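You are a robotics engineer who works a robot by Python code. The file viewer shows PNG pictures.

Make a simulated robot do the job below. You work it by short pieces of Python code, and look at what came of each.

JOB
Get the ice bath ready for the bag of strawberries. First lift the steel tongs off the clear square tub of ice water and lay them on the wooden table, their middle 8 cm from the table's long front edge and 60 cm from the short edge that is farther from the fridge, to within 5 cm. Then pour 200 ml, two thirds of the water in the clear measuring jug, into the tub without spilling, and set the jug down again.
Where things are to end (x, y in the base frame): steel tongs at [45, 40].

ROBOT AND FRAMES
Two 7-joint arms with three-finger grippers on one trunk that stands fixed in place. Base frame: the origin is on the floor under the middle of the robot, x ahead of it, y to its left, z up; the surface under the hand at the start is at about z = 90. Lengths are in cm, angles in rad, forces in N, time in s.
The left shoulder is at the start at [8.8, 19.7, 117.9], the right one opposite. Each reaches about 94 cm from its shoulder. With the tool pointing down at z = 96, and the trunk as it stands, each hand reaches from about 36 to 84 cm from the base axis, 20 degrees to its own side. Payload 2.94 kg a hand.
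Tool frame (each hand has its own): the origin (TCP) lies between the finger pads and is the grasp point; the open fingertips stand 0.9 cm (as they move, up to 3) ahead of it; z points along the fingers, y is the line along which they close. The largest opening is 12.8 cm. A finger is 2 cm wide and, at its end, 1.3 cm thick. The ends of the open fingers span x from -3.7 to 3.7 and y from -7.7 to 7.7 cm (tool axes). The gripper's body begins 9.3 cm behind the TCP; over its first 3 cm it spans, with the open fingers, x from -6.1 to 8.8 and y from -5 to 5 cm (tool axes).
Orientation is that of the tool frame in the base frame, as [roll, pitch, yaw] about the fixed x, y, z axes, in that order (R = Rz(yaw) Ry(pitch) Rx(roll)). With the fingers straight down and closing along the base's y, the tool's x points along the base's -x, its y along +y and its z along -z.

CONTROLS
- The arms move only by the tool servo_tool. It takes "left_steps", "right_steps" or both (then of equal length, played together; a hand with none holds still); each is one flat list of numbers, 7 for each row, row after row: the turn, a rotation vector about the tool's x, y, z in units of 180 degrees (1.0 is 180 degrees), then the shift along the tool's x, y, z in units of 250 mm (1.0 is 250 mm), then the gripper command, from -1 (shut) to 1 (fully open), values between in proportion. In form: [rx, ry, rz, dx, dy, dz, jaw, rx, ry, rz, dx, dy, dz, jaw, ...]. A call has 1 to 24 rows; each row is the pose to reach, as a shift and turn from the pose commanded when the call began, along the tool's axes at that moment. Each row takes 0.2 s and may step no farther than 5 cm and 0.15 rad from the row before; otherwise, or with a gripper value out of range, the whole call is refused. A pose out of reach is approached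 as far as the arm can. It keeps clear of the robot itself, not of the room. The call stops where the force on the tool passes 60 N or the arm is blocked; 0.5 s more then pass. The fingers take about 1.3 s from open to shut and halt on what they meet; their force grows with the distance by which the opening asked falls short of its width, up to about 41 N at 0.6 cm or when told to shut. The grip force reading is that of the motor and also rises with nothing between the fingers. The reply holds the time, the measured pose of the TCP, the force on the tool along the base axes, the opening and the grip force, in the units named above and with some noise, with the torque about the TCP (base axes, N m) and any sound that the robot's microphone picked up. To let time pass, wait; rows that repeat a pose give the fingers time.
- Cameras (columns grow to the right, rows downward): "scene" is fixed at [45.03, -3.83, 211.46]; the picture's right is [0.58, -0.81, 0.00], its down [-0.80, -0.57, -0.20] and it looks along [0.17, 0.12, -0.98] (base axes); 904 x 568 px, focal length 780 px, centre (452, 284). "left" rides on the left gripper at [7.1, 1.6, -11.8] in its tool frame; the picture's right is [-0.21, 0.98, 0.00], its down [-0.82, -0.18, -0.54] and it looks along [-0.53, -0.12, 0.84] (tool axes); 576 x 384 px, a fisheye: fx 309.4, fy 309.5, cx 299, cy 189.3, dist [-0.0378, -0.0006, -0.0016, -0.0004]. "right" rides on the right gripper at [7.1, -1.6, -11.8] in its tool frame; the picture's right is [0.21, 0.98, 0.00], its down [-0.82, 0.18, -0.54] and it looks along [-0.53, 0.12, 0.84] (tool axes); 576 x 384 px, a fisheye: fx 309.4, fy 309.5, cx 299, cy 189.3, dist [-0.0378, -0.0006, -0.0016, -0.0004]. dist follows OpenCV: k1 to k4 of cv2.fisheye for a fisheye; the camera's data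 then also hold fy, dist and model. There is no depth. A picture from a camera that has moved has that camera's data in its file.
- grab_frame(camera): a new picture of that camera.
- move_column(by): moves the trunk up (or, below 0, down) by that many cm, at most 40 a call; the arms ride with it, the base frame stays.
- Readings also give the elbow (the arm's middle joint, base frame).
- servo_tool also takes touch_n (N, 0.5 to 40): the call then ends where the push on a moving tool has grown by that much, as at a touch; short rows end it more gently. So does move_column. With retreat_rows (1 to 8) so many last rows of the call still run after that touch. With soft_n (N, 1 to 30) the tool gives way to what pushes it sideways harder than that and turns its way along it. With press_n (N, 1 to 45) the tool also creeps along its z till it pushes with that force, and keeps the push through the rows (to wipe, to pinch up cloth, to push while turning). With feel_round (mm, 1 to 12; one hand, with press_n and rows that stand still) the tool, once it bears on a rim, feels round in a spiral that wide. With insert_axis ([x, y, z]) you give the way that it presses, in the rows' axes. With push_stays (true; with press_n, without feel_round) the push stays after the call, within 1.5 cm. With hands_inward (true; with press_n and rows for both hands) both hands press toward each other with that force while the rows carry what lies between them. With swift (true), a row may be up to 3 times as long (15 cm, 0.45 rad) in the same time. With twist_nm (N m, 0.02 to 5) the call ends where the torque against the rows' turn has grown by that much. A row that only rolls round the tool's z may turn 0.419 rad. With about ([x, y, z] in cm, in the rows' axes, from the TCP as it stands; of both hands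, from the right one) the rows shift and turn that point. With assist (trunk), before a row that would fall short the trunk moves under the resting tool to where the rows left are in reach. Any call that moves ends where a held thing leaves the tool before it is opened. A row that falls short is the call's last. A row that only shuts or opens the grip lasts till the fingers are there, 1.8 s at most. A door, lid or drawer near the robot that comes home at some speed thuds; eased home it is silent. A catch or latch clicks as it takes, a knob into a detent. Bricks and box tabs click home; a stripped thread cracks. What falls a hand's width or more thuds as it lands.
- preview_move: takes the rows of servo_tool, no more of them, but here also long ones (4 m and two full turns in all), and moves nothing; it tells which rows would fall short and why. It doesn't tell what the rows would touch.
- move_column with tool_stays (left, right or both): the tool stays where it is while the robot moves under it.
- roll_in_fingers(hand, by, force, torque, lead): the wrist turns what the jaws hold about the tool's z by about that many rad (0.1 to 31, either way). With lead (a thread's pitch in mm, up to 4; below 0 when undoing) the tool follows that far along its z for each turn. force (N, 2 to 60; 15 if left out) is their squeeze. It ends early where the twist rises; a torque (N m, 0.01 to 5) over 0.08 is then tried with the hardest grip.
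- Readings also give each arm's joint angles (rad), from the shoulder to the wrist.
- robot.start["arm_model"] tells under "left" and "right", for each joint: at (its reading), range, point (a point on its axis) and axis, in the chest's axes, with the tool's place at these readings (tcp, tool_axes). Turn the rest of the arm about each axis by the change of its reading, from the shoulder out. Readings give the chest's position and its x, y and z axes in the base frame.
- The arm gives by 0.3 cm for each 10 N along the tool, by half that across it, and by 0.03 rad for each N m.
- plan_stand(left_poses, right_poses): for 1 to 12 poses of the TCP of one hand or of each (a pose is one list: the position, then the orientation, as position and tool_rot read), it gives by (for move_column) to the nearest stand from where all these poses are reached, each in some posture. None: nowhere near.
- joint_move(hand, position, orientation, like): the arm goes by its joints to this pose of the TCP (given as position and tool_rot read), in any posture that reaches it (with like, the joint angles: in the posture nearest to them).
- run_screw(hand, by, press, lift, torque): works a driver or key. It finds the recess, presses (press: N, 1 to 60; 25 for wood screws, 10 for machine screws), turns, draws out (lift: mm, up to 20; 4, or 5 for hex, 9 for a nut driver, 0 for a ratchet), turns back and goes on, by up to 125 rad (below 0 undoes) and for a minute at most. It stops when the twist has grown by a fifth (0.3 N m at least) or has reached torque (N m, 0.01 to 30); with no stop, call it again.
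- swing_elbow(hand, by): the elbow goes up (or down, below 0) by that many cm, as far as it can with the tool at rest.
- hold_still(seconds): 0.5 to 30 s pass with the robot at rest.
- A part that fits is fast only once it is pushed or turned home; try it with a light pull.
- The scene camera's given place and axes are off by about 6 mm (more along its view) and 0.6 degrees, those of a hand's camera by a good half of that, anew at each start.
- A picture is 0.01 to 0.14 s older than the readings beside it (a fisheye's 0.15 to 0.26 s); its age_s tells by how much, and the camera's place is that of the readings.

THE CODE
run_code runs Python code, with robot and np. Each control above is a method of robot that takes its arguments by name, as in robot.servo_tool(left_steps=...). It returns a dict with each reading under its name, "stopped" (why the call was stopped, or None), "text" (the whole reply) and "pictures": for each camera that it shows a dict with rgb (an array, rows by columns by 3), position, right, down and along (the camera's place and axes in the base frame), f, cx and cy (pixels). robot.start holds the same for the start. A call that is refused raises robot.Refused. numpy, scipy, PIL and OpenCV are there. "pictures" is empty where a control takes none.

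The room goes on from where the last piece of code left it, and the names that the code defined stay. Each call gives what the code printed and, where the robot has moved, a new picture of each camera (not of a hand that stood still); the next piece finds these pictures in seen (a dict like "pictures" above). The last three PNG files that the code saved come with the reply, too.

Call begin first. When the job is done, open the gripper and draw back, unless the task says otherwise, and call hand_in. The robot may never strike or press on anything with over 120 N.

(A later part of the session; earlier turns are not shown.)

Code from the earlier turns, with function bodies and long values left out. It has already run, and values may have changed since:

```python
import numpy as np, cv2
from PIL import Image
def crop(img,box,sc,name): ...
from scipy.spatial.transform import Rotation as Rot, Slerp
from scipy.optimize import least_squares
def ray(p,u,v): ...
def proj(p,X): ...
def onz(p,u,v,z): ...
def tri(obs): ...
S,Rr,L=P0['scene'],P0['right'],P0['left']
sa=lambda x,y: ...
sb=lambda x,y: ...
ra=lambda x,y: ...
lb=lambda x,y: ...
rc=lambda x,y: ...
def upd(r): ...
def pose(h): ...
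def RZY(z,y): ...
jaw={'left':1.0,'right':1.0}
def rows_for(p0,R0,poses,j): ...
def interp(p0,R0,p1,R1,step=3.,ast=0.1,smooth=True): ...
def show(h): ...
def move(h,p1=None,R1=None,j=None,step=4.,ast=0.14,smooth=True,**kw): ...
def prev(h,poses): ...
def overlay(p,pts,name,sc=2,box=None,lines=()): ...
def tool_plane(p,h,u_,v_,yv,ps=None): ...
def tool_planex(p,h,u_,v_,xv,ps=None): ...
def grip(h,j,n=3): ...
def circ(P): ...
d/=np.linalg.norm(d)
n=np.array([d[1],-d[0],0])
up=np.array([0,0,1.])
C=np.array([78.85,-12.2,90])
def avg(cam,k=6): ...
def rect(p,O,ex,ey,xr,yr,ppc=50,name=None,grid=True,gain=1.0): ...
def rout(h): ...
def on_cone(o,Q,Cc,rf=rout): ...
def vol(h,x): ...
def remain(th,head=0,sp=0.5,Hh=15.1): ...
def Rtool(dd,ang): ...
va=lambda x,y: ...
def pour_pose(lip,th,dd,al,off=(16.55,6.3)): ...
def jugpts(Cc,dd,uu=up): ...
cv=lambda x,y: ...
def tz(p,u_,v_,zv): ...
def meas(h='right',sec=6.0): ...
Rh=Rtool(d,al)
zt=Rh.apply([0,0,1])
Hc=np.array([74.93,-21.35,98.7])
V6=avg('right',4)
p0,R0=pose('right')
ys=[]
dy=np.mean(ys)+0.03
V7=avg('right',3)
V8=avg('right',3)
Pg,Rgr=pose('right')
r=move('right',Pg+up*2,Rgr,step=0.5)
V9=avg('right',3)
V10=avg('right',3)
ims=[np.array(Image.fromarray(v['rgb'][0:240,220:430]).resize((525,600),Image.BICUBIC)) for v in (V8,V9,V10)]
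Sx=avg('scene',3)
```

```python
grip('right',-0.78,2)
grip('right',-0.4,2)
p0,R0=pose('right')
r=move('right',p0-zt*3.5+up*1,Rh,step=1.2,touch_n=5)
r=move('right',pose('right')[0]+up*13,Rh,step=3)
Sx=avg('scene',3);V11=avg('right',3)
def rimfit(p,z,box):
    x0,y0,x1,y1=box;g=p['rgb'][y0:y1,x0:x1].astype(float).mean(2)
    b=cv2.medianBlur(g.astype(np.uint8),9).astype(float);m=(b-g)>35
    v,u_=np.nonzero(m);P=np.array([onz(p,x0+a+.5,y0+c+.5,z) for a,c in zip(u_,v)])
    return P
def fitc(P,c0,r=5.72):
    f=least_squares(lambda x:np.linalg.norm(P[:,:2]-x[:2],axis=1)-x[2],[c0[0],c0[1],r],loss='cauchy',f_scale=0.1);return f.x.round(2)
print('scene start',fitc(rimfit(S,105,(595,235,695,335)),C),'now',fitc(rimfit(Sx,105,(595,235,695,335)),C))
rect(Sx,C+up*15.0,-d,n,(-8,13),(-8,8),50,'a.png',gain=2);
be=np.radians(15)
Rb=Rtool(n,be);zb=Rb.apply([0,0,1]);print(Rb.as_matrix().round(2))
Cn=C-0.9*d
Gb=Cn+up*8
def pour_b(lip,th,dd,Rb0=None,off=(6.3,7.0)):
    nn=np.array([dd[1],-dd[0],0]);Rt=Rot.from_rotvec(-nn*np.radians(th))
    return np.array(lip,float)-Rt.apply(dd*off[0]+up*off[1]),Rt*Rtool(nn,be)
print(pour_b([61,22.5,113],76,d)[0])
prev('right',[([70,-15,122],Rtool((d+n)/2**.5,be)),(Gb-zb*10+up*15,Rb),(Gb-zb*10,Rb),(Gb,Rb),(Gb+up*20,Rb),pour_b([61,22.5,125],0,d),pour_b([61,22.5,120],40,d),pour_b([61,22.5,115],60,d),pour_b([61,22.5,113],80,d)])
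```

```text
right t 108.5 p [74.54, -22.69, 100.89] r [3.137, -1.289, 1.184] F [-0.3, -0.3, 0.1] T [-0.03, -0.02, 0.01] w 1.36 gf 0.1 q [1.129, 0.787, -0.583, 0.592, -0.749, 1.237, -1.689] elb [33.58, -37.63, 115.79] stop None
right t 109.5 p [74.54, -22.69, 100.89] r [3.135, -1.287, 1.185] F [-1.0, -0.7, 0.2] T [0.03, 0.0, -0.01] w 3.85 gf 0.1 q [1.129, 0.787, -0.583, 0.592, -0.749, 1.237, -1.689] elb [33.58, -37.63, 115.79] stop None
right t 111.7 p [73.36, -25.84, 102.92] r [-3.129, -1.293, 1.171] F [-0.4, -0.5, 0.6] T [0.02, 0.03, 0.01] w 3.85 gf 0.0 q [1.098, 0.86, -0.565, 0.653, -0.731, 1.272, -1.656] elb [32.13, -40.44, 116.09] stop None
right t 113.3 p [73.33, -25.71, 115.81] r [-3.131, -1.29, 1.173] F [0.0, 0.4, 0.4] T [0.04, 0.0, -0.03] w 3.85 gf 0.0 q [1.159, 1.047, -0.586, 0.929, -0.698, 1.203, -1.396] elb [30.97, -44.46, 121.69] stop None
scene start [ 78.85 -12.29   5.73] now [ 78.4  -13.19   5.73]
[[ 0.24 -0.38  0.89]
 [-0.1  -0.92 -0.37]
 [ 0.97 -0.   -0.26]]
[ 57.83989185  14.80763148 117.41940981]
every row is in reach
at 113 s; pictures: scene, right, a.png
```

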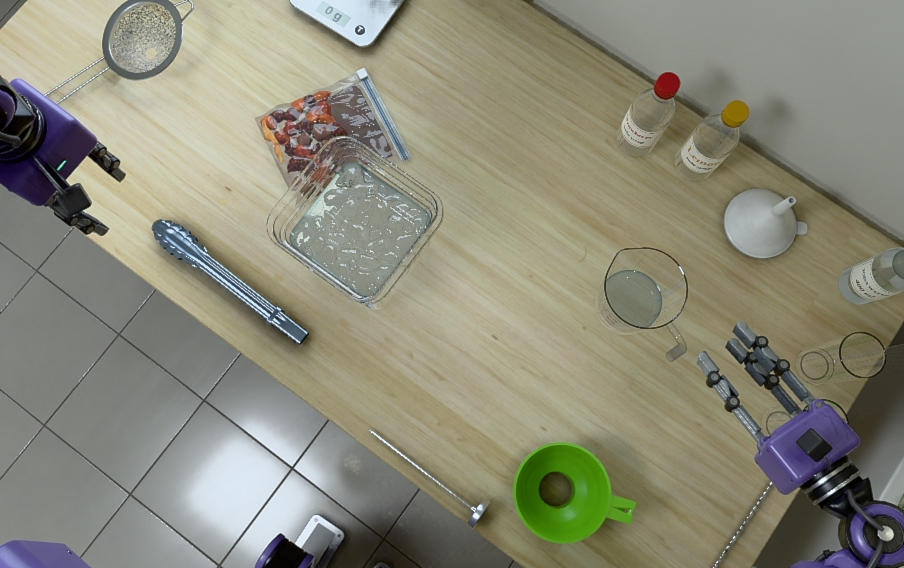

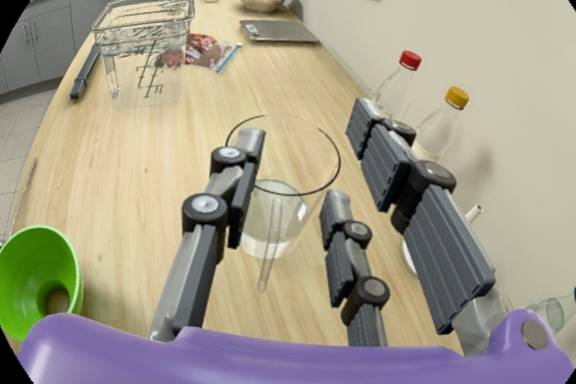

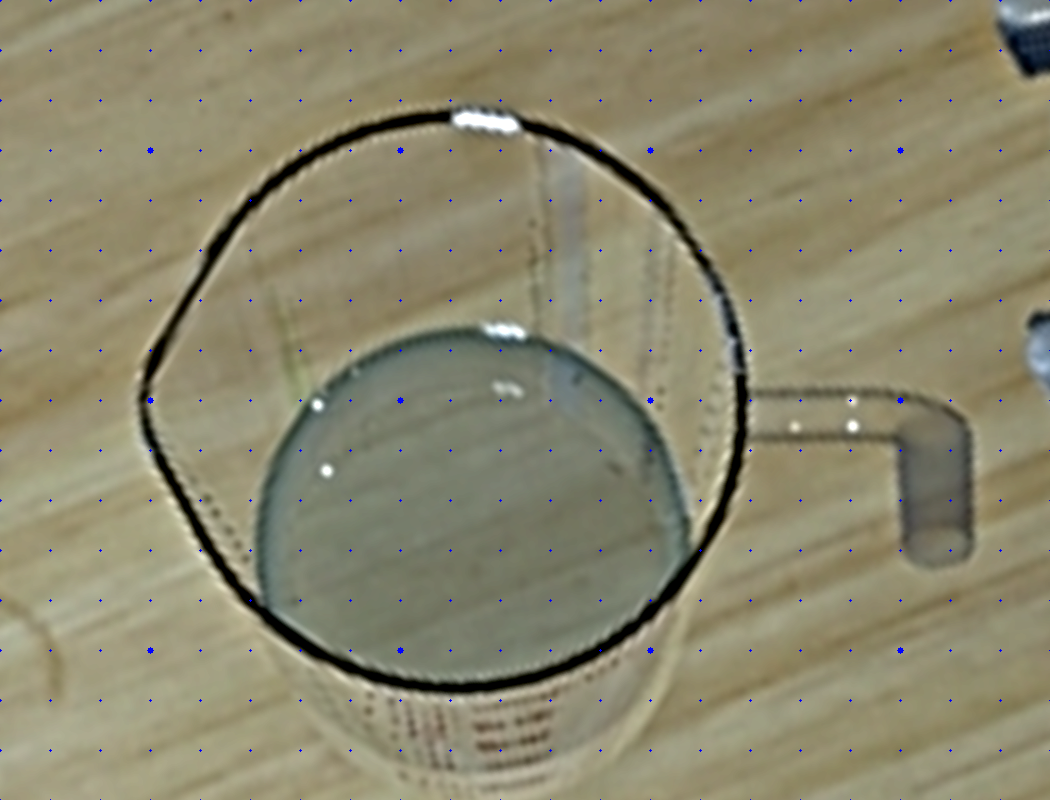

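```python
Cn=C-0.6*d;Gb=Cn+up*8
r=move('right',[70,-15,120],Rtool((d+n)/2**.5,be),j=1.0)
r=move('right',Gb-zb*10+up*15,Rb)
r=move('right',Gb-zb*9,Rb,step=2,touch_n=5)
V12=avg('right',3)
overlay(V12,jugpts(Cn,d),'a.png',2.5)
```

```text
right t 116.5 p [70.03, -15.17, 120.02] r [3.14, -1.31, 0.398] F [0.5, 0.5, -0.2] T [0.0, 0.0, -0.05] w 12.78 gf 0.1 q [1.812, 1.386, -1.745, 1.993, -0.103, -0.539, -1.201] elb [28.16, -47.2, 139.09] stop None
right t 118.6 p [69.61, -8.92, 115.46] r [-3.13, -1.311, -0.407] F [-0.5, -1.1, -0.1] T [0.02, 0.05, 0.01] w 12.78 gf 0.1 q [1.85, 0.787, -1.709, 1.847, 0.36, -1.688, -1.098] elb [40.66, -29.88, 135.3] stop None
right t 125.2 p [70.8, -9.42, 100.37] r [3.132, -1.309, -0.378] F [-0.3, -0.3, -0.5] T [-0.02, 0.0, 0.01] w 12.78 gf 0.1 q [1.628, 0.635, -1.819, 1.606, 0.169, -1.59, -0.956] elb [41.55, -27.68, 125.61] stop None
at 125 s; pictures: scene, right, a.png
```

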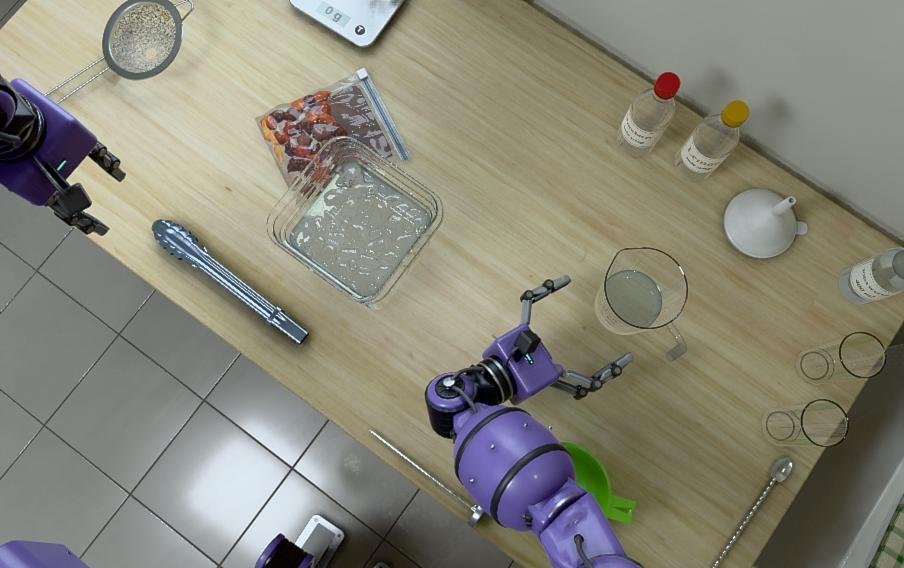

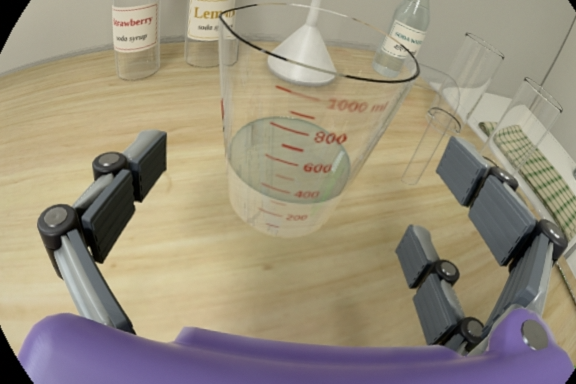

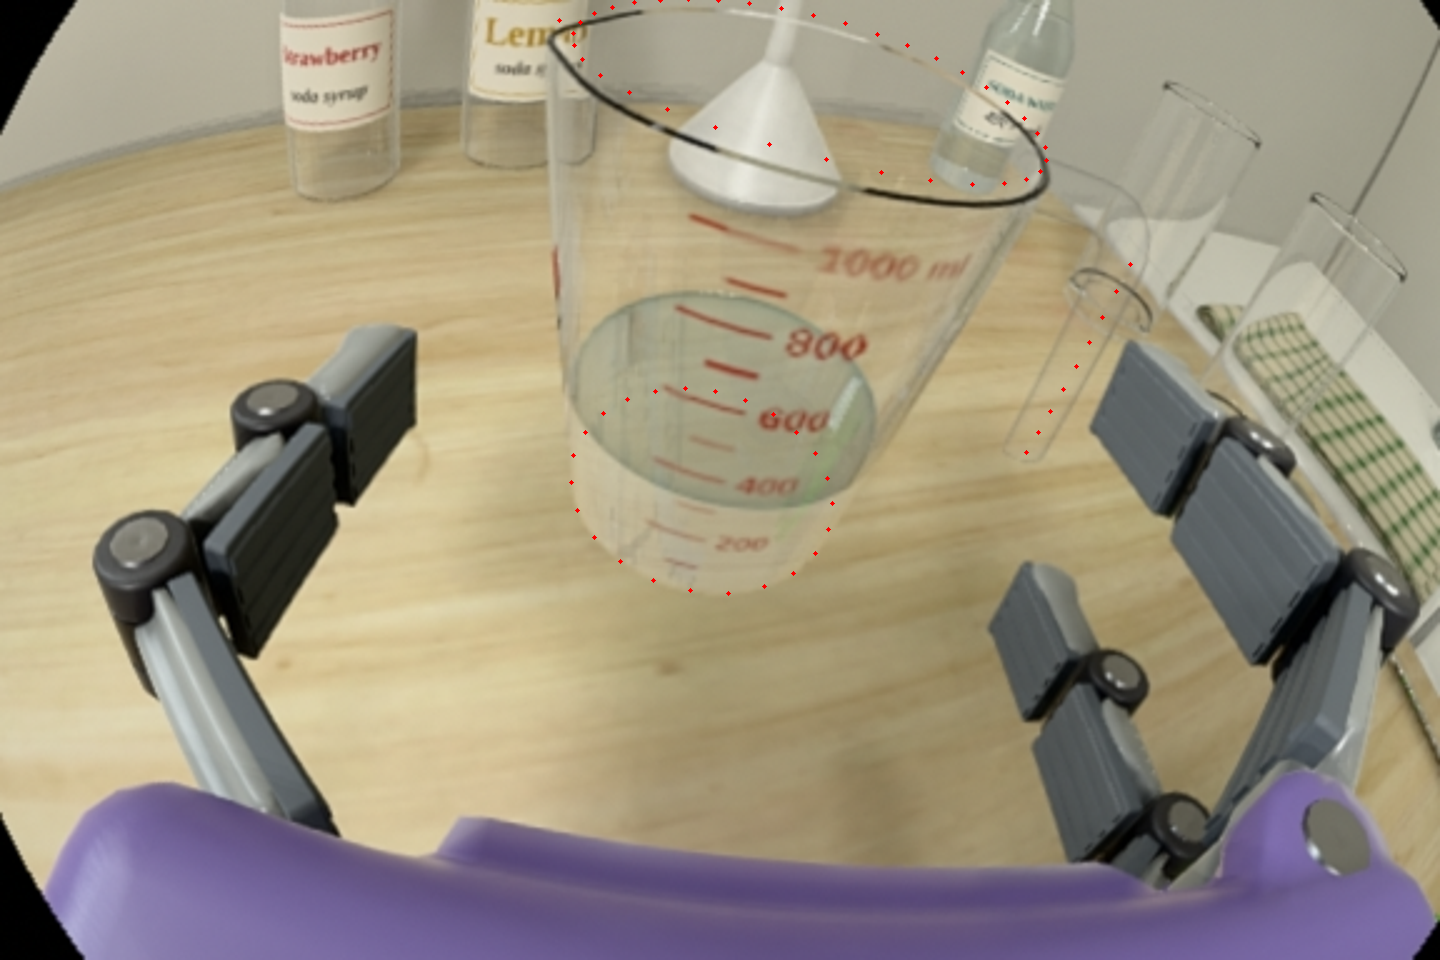

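```python
rim12=[(625,108),(715,148),(865,193),(950,203),(1020,198),(1047,178),(1035,145),(1005,115),(880,38),(760,12)]
for z in (104.4,104.7,105,105.3):
    P=np.array([onz(V12,x/2.5,y/2.5,z) for x,y in rim12]);c=circ(P)
    P11=rimfit(V11,z,(265,105,345,200))
    print(z,c,'d,n off',((np.r_[c[0],90]-Cn)@d).round(2),((np.r_[c[0],90]-Cn)@n).round(2),'V11',fitc(P11,Cn))
for q in [(725,594),(650,575),(800,570)]:
    P=onz(V12,q[0]/2.5,q[1]/2.5,90);print(P.round(2),np.linalg.norm((P-Cn)[:2]))
rect(V12,Cn-0.2*n,-d,up,(-8,13),(-3,17),50,'a.png',gain=2);
```

```text
104.4 (array([ 79.96, -13.33]), np.float64(6.48), np.float64(0.55)) d,n off -0.02 1.46 V11 [ 78.75 -11.71   6.02]
104.7 (array([ 79.08, -12.87]), np.float64(6.15), np.float64(0.52)) d,n off 0.07 0.47 V11 [ 78.61 -12.01   5.94]
105 (array([ 78.2 , -12.41]), np.float64(5.83), np.float64(0.5)) d,n off 0.16 -0.52 V11 [ 78.46 -12.32   5.85]
105.3 (array([ 77.32, -11.95]), np.float64(5.5), np.float64(0.47)) d,n off 0.25 -1.51 V11 [ 78.31 -12.62   5.77]
[ 73.96 -12.02  90.  ] 4.7203842019695506
[75.09 -9.85 90.  ] 4.573392310518871
[ 74.36 -14.82  90.  ] 4.737862959822102
at 125 s; pictures: a.png
```

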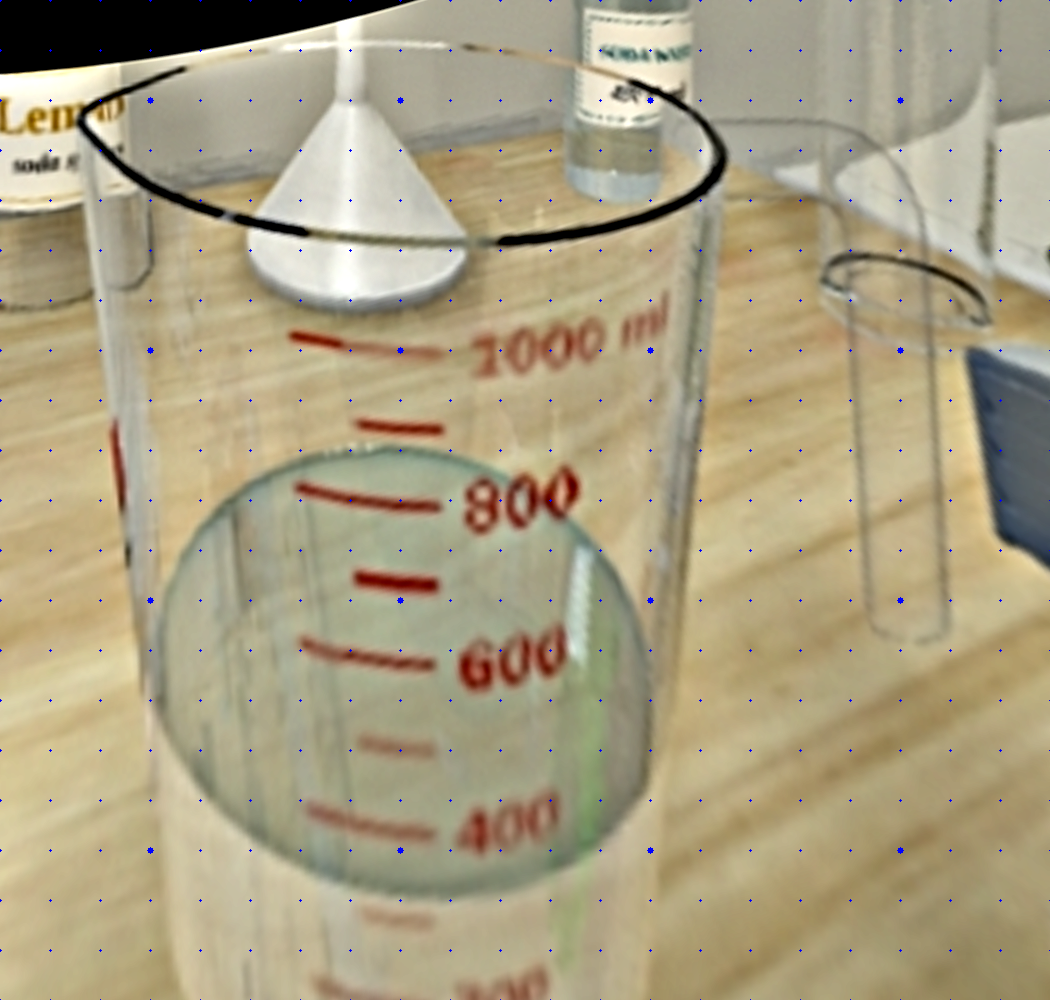

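```python
Cn2=Cn-0.25*n+0.1*d
Rb2=Rot.from_rotvec(n*np.radians(4.1))*Rb;zb2=Rb2.apply([0,0,1])
Gb=Cn2+up*8-0.3*zb2
r=move('right',Gb-zb2*3.5,Rb2,step=1.2,ast=0.04,touch_n=3)
V13=avg('right',3)
overlay(V13,jugpts(Cn2-0.1*up,d),'a.png',2.5)
crop(avg('scene',3)['rgb'],(530,230,740,410),5,'b.png')
```

```text
right t 127.6 p [74.88, -11.45, 99.0] r [-2.867, -1.3, -0.656] F [-0.1, 0.0, 0.3] T [-0.02, -0.02, -0.02] w 12.78 gf 0.1 q [1.606, 0.632, -1.815, 1.459, 0.14, -1.44, -0.897] elb [41.13, -27.63, 124.53] stop None
at 128 s; pictures: scene, right, a.png, b.png
```

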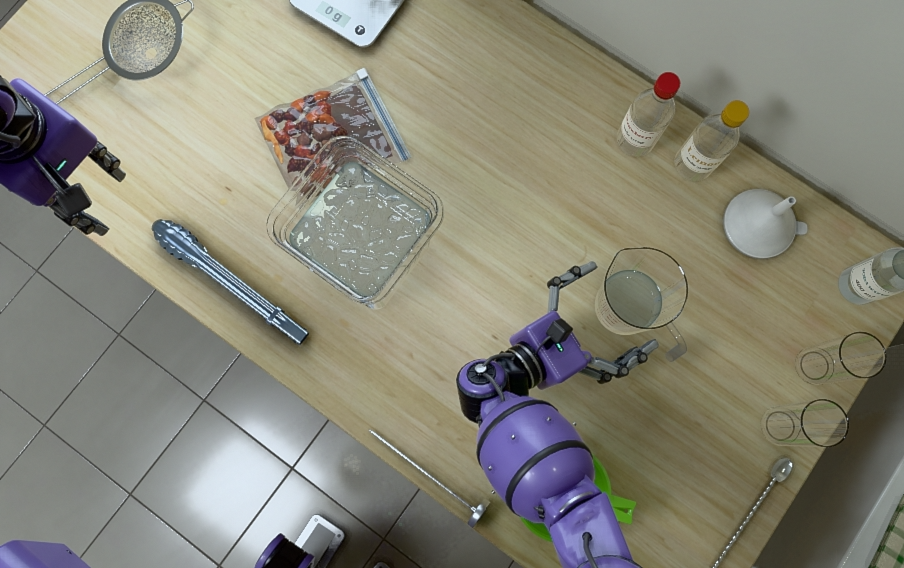

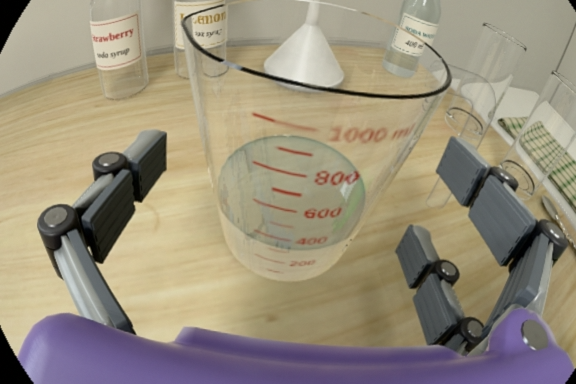

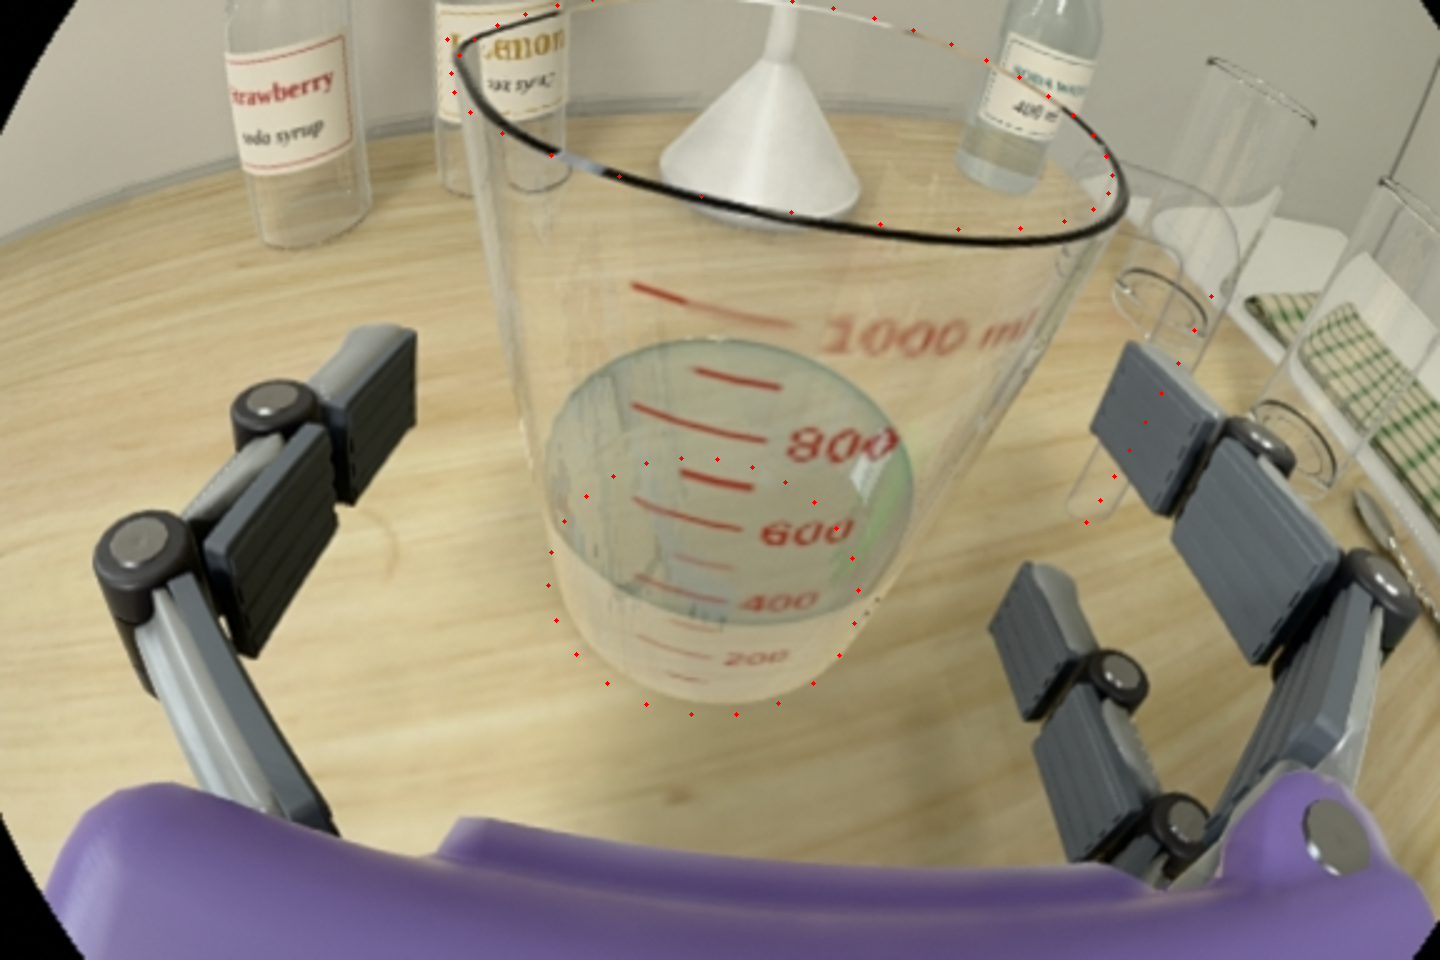

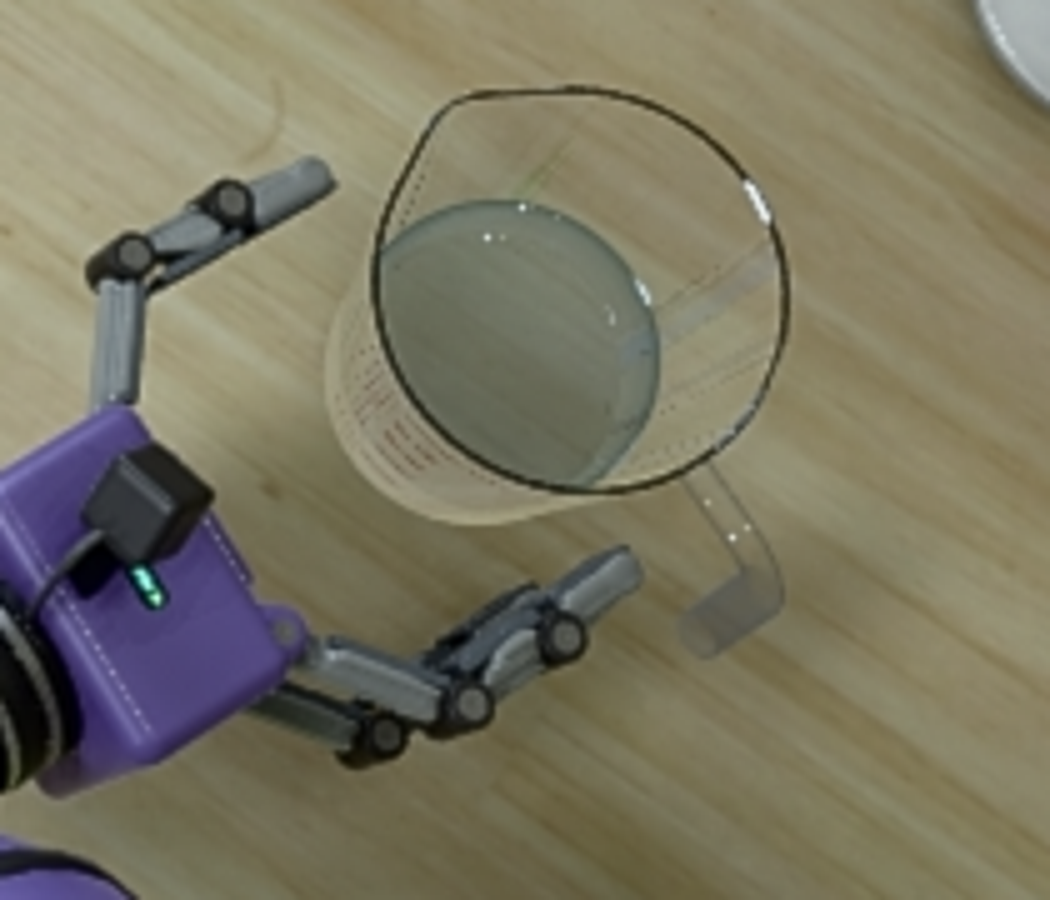

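```python
Cn2=Cn2-0.2*d+0.1*n
Gb=Cn2+up*8-0.3*zb2
r=move('right',Gb,Rb2,step=0.8,ast=0.04,touch_n=2.5)
V14=avg('right',3)
overlay(V14,jugpts(Cn2-0.1*up,d),'a.png',2.5)
crop(avg('scene',3)['rgb'],(530,230,740,410),5,'b.png')
```

```text
right t 129.6 p [78.22, -12.65, 98.11] r [-2.869, -1.3, -0.654] F [-0.4, -1.2, -0.3] T [-0.03, 0.04, 0.05] w 12.78 gf 0.0 q [1.588, 0.606, -1.808, 1.314, 0.133, -1.326, -0.913] elb [41.18, -26.92, 123.66] stop None
at 130 s; pictures: scene, right, a.png, b.png
```

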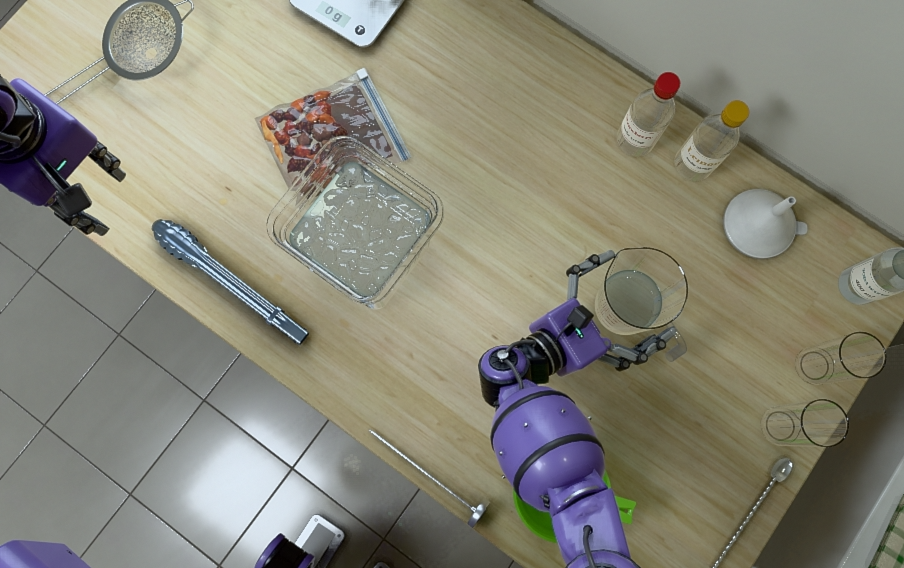

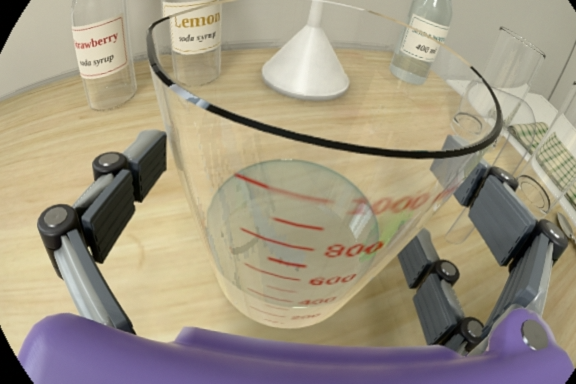

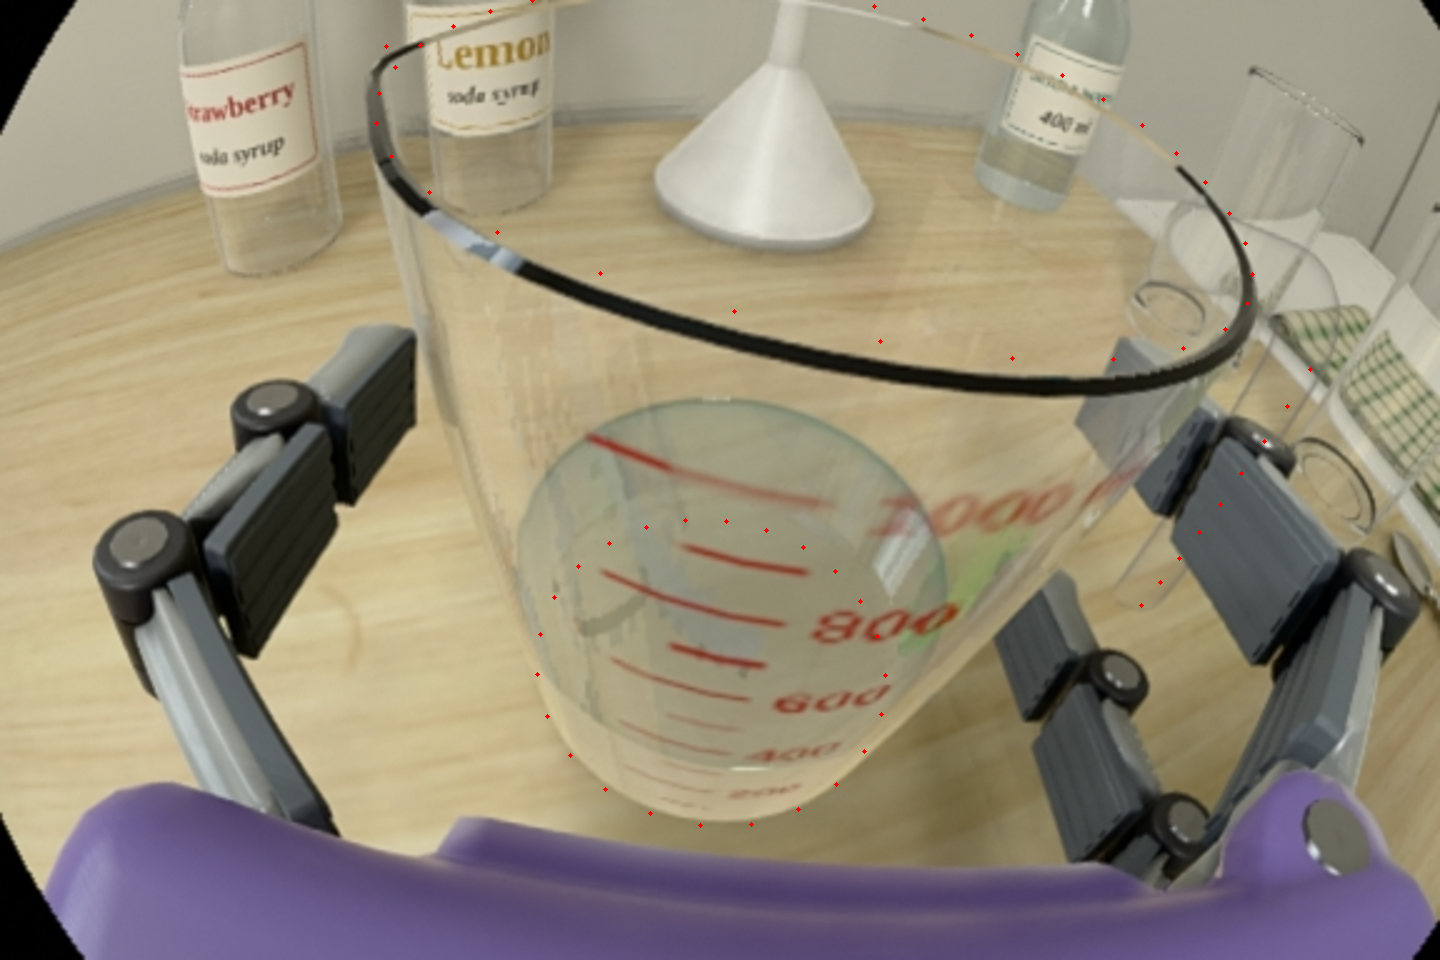

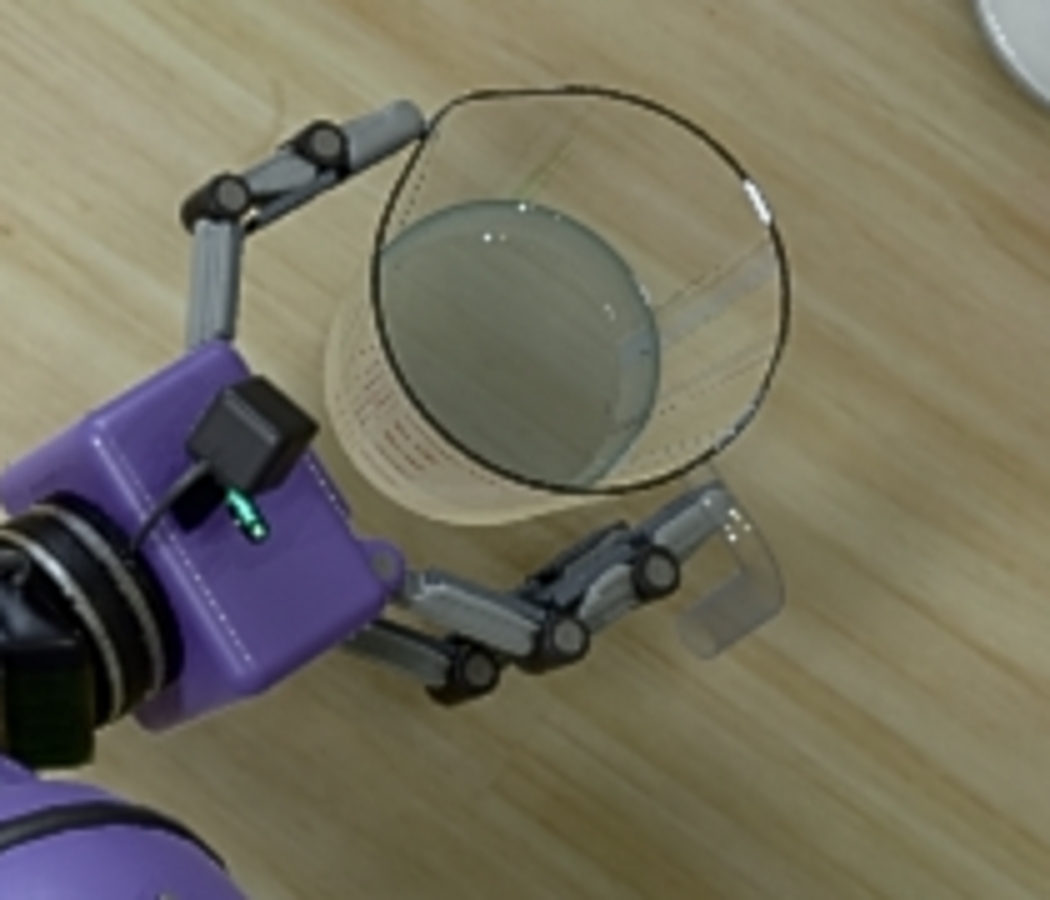

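```python
Ppre,Rpre=pose('right')
grip('right',0.75,2)
grip('right',0.62,2)
grip('right',0.45,2)
r=grip('right',-1,3)
r=upd(robot.hold_still(seconds=1));show('right')
V15=avg('right',3)
Pg,Rgr=pose('right')
r=move('right',Pg+up*1.0,Rgr,step=0.4)
for i in range(3):
    r=upd(robot.hold_still(seconds=0.7));show('right');print(r['right_mean force'])
V16=avg('right',3)
Image.fromarray(np.hstack([V15['rgb'],V16['rgb']])).resize((1728,576),Image.BICUBIC).save('a.png')
```

```text
right t 130.6 p [78.21, -12.63, 98.16] r [-2.869, -1.301, -0.648] F [-0.9, -0.2, -0.5] T [0.0, -0.01, -0.01] w 11.15 gf 0.0 q [1.588, 0.609, -1.81, 1.318, 0.129, -1.323, -0.913] elb [41.22, -27.05, 123.91] stop None
right t 131.6 p [78.14, -12.6, 98.13] r [-2.864, -1.3, -0.655] F [0.5, 0.1, -0.3] T [-0.02, 0.01, 0.0] w 10.66 gf 19.7 q [1.588, 0.609, -1.81, 1.319, 0.127, -1.325, -0.911] elb [41.22, -27.05, 123.91] stop None
right t 132.2 p [78.12, -12.6, 98.14] r [-2.863, -1.3, -0.655] F [0.5, 0.3, -0.1] T [0.0, -0.01, -0.03] w 10.66 gf 40.1 q [1.588, 0.609, -1.81, 1.319, 0.127, -1.325, -0.911] elb [41.22, -27.05, 123.91] stop None
right t 133.0 p [78.12, -12.6, 98.14] r [-2.863, -1.3, -0.655] F [0.8, 0.0, 0.1] T [-0.01, 0.01, 0.02] w 10.66 gf 39.4 q [1.588, 0.609, -1.81, 1.319, 0.127, -1.325, -0.911] elb [41.22, -27.05, 123.91] stop None
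right t 134.0 p [78.12, -12.6, 98.14] r [-2.863, -1.3, -0.655] F [-1.3, 0.6, -0.6] T [0.0, 0.02, -0.01] w 10.66 gf 39.4 q [1.588, 0.609, -1.81, 1.319, 0.127, -1.325, -0.911] elb [41.22, -27.05, 123.91] stop None
right t 135.1 p [78.21, -12.74, 99.02] r [-2.864, -1.298, -0.655] F [0.6, 0.3, -4.9] T [0.02, 0.03, -0.02] w 10.66 gf 39.5 q [1.602, 0.623, -1.801, 1.34, 0.138, -1.33, -0.923] elb [41.13, -27.2, 124.84] stop None
right t 135.8 p [78.18, -12.69, 99.01] r [-2.864, -1.298, -0.655] F [-0.2, -0.4, -5.5] T [0.01, -0.01, 0.0] w 10.66 gf 39.3 q [1.602, 0.621, -1.801, 1.34, 0.138, -1.332, -0.923] elb [41.19, -27.2, 124.63] stop None
[-0.1, -0.21, -4.69]
right t 136.5 p [78.24, -12.49, 99.08] r [-2.863, -1.298, -0.655] F [-0.3, 0.0, -5.6] T [0.07, -0.01, 0.0] w 10.66 gf 39.9 q [1.602, 0.621, -1.801, 1.34, 0.138, -1.332, -0.923] elb [41.19, -27.2, 124.63] stop None
[-0.02, 0.07, -4.58]
right t 137.2 p [78.24, -12.5, 99.07] r [-2.864, -1.298, -0.655] F [-0.8, -0.6, -4.2] T [0.0, -0.01, 0.0] w 10.66 gf 39.4 q [1.602, 0.621, -1.801, 1.34, 0.138, -1.332, -0.923] elb [41.19, -27.2, 124.63] stop None
[0.34, 0.11, -4.43]
at 137 s; pictures: scene, right, a.png
```

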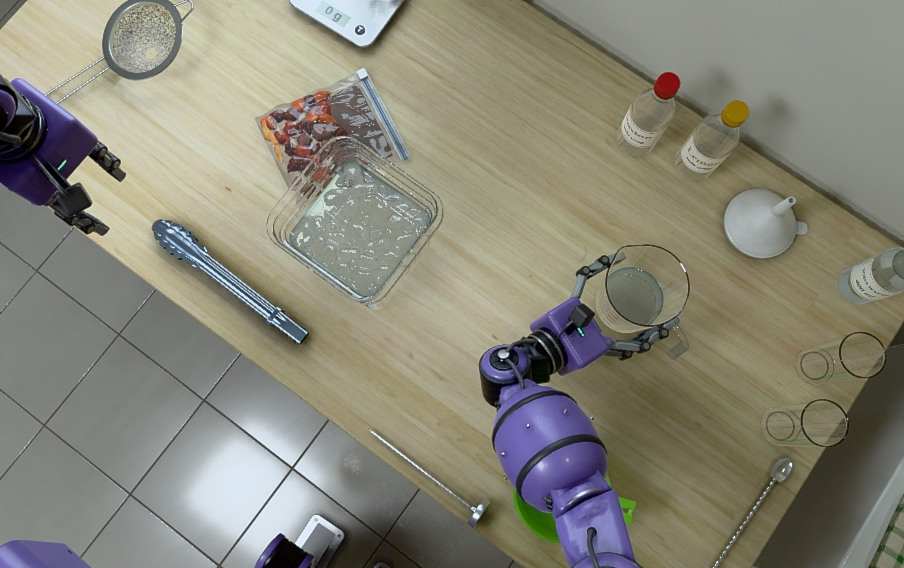

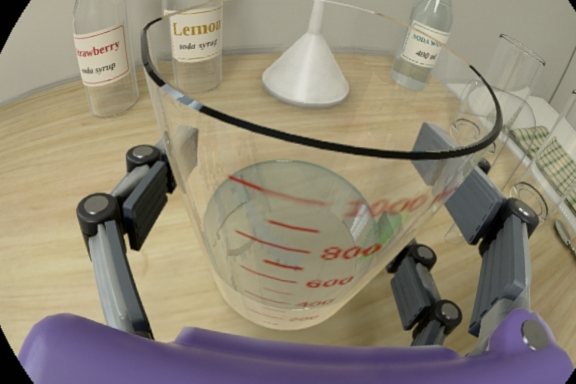

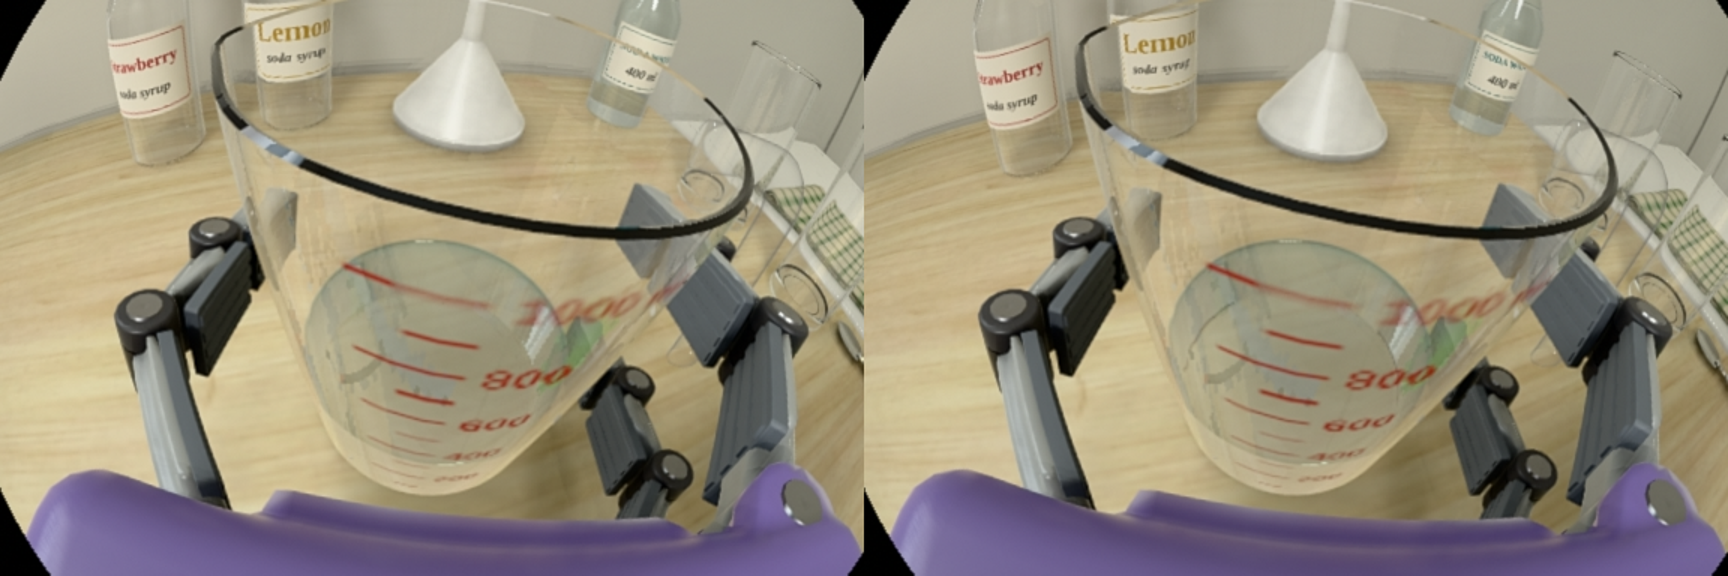

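```python
r=move('right',Pg+up*3.0,Rgr,step=0.6)
r=upd(robot.hold_still(seconds=1))
Ffull=meas(sec=25);show('right')
V17=avg('right',3)
def obs_pose(cam,look,hand='left',side='right'):
    # tool pose that puts the left camera at cam, looking along look, tool about level
    look=np.array(look,float);look/=np.linalg.norm(look)
    Ct=np.array([[-0.21,0.98,0.0],[-0.82,-0.18,-0.54],[-0.53,-0.12,0.84]]).T
    return look,Ct
zl=np.array([np.cos(np.radians(-55)),np.sin(np.radians(-55)),0])
for pit in (0,15,30):
    z_=zl*np.cos(np.radians(pit))-up*np.sin(np.radians(pit));x_=np.cross(zl,up)
    Rl=RZY(z_,np.cross(z_,x_))
    print(pit,Rl.apply([-0.53,-0.12,0.84]).round(2))
    prev('left',[([42,40,120],Rl)])
# from the far-left side, looking back at the lip
for yaw,P in((-70,[66,48,118]),(-90,[72,45,118]),(-45,[48,45,118])):
    zz=np.array([np.cos(np.radians(yaw)),np.sin(np.radians(yaw)),0])
    prev('left',[(P,Rtool(zz,0))])
```

```text
right t 138.6 p [78.2, -12.73, 101.03] r [-2.863, -1.298, -0.657] F [-0.6, 0.1, -3.5] T [0.01, 0.03, 0.0] w 10.66 gf 39.6 q [1.635, 0.646, -1.806, 1.382, 0.166, -1.342, -0.934] elb [41.48, -28.14, 126.25] stop None
meanF [-0.02, 0.05, -4.51] T [0.02, 0.02, -0.03] t 164.6 []
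right t 164.6 p [78.13, -12.63, 101.1] r [-2.863, -1.298, -0.655] F [0.0, -0.2, -3.8] T [0.02, 0.02, -0.03] w 10.66 gf 39.6 q [1.634, 0.646, -1.806, 1.382, 0.164, -1.342, -0.934] elb [41.17, -27.93, 125.79] stop None
0 [ 0.92 -0.38  0.12]
every row is in reach
15 [ 0.92 -0.39 -0.1 ]
every row is in reach
30 [ 0.89 -0.34 -0.32]
every row is in reach
left hand would fall short: row 1 (row 1: joint 1, 2 at its end (1 is at the shoulder); short by 8.8 cm and 0.576 rad; the last pose is in reach with the trunk moved by -10.0 cm; with assist the robot looks for a place from which the rows are in reach)
left hand would fall short: row 1 (row 1: joint 1, 2 at its end (1 is at the shoulder); short by 15.9 cm and 0.855 rad; no clear posture reaches the last pose from here; with assist the robot looks for a place from which the rows are in reach)
every row is in reach
at 165 s; pictures: scene, right
```

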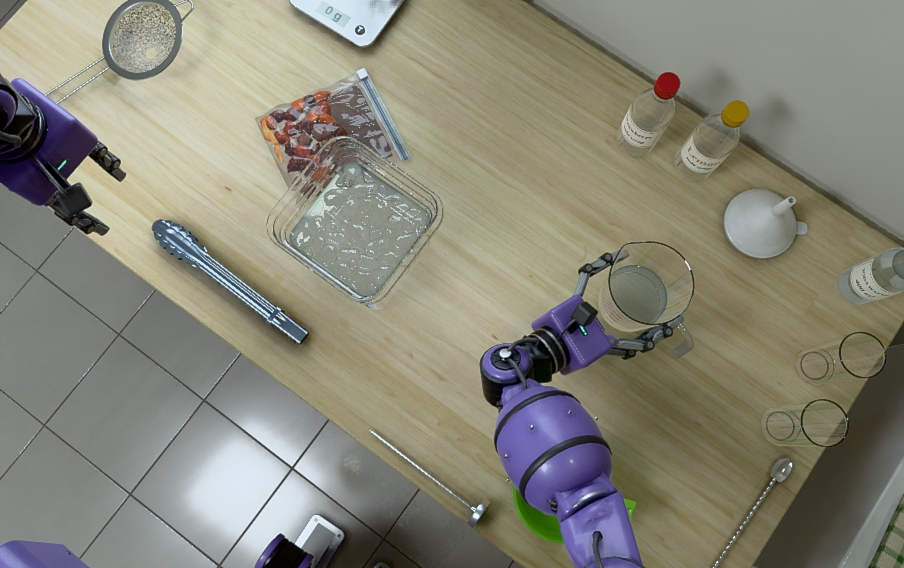

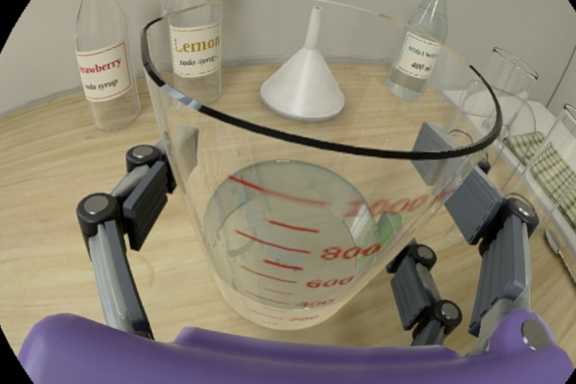

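```python
Ct=np.array([-0.53,-0.12,0.84])
def lpose(cam,yaw,pit,side):
    zz=np.array([np.cos(np.radians(yaw)),np.sin(np.radians(yaw)),0]);R=Rtool(zz,np.radians(pit))*Rot.from_rotvec([0,0,np.radians(side)])
    return np.array(cam,float)-R.apply([7.1,1.6,-11.8]),R
for cam,yaw,pit,side in [([58,58,120],-45,15,-90),([62,58,118],-50,20,-90),([52,58,124],-55,0,0),([58,60,118],-80,40,180),([65,58,118],-55,25,-90)]:
    P,R=lpose(cam,yaw,pit,side);print(P.round(1),R.apply(Ct).round(2),(P-R.apply([0,0,23.8])).round(1))
    prev('left',[(P+up*8,R),(P,R)])
```

```text
[ 60.7  45.2 115.4] [ 0.18 -0.93 -0.33] [ 44.5  61.5 121.6]
every row is in reach
[ 63.3  45.4 112.5] [ 0.07 -0.91 -0.4 ] [ 49.   62.5 120.6]
every row is in reach
[ 60.1  49.3 116.9] [ 0.58 -0.62 -0.53] [ 46.4  68.7 116.9]
left hand would fall short: row 2 (row 2: joint 1, 2 at its end (1 is at the shoulder); short by 8.0 cm and 0.0 rad; another posture of the arm reaches the last pose; with assist the robot looks for a place from which the rows are in reach)
[ 58.8  46.3 115.9] [ 0.05 -0.99 -0.13] [ 55.6  64.3 131.2]
left hand would fall short: row 1, 2 (row 1: joint 7 at its end (1 is at the shoulder); short by 6.2 cm and 1.239 rad; another posture of the arm reaches the last pose; with assist the robot looks for a place from which the rows are in reach)
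[ 64.9  45.7 111.6] [-0.03 -0.89 -0.46] [ 52.6  63.4 121.6]
left hand would fall short: row 2 (row 2: joint 1, 2 at its end (1 is at the shoulder); short by 4.7 cm and 0.0 rad; another posture of the arm reaches the last pose; with assist the robot looks for a place from which the rows are in reach)
at 165 s; pictures: scene
```

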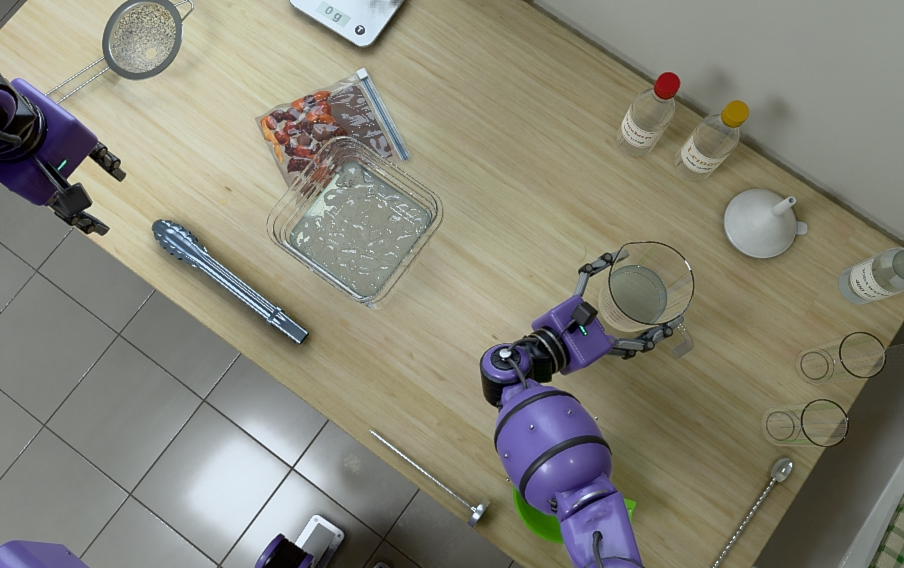

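```python
Pl,Rl=lpose([58,58,120],-45,15,-90)
r=move('left',Pl+up*8,Rl,j=1.0,step=3,ast=0.1)
r=move('left',Pl,Rl,step=2.5)
show('right')
W0=avg('left',3)
Image.fromarray(np.rot90(W0['rgb'],1)).resize((768,1152),Image.BICUBIC).save('a.png')
```

```text
left t 173.0 p [60.77, 45.3, 123.43] r [1.835, 0.001, 0.782] F [-0.8, -0.2, -0.8] T [0.0, 0.04, -0.01] w 12.8 gf 0.1 q [-0.796, 2.117, 0.485, 1.297, 0.62, 0.984, -0.393] elb [15.19, 51.42, 143.65] stop None
left t 174.5 p [60.64, 45.19, 115.37] r [1.833, -0.007, 0.788] F [0.3, -0.4, -0.1] T [0.02, -0.05, -0.02] w 12.8 gf 0.0 q [-1.031, 2.257, 0.429, 1.264, 0.942, 1.084, -0.684] elb [19.9, 49.8, 141.65] stop None
right t 174.5 p [78.17, -12.68, 101.12] r [-2.879, -1.304, -0.64] F [-0.2, 0.3, -4.4] T [0.02, 0.04, -0.03] w 10.66 gf 39.8 q [1.639, 0.648, -1.806, 1.388, 0.164, -1.351, -0.939] elb [41.13, -27.81, 125.93] stop None
at 174 s; pictures: scene, left, a.png
```

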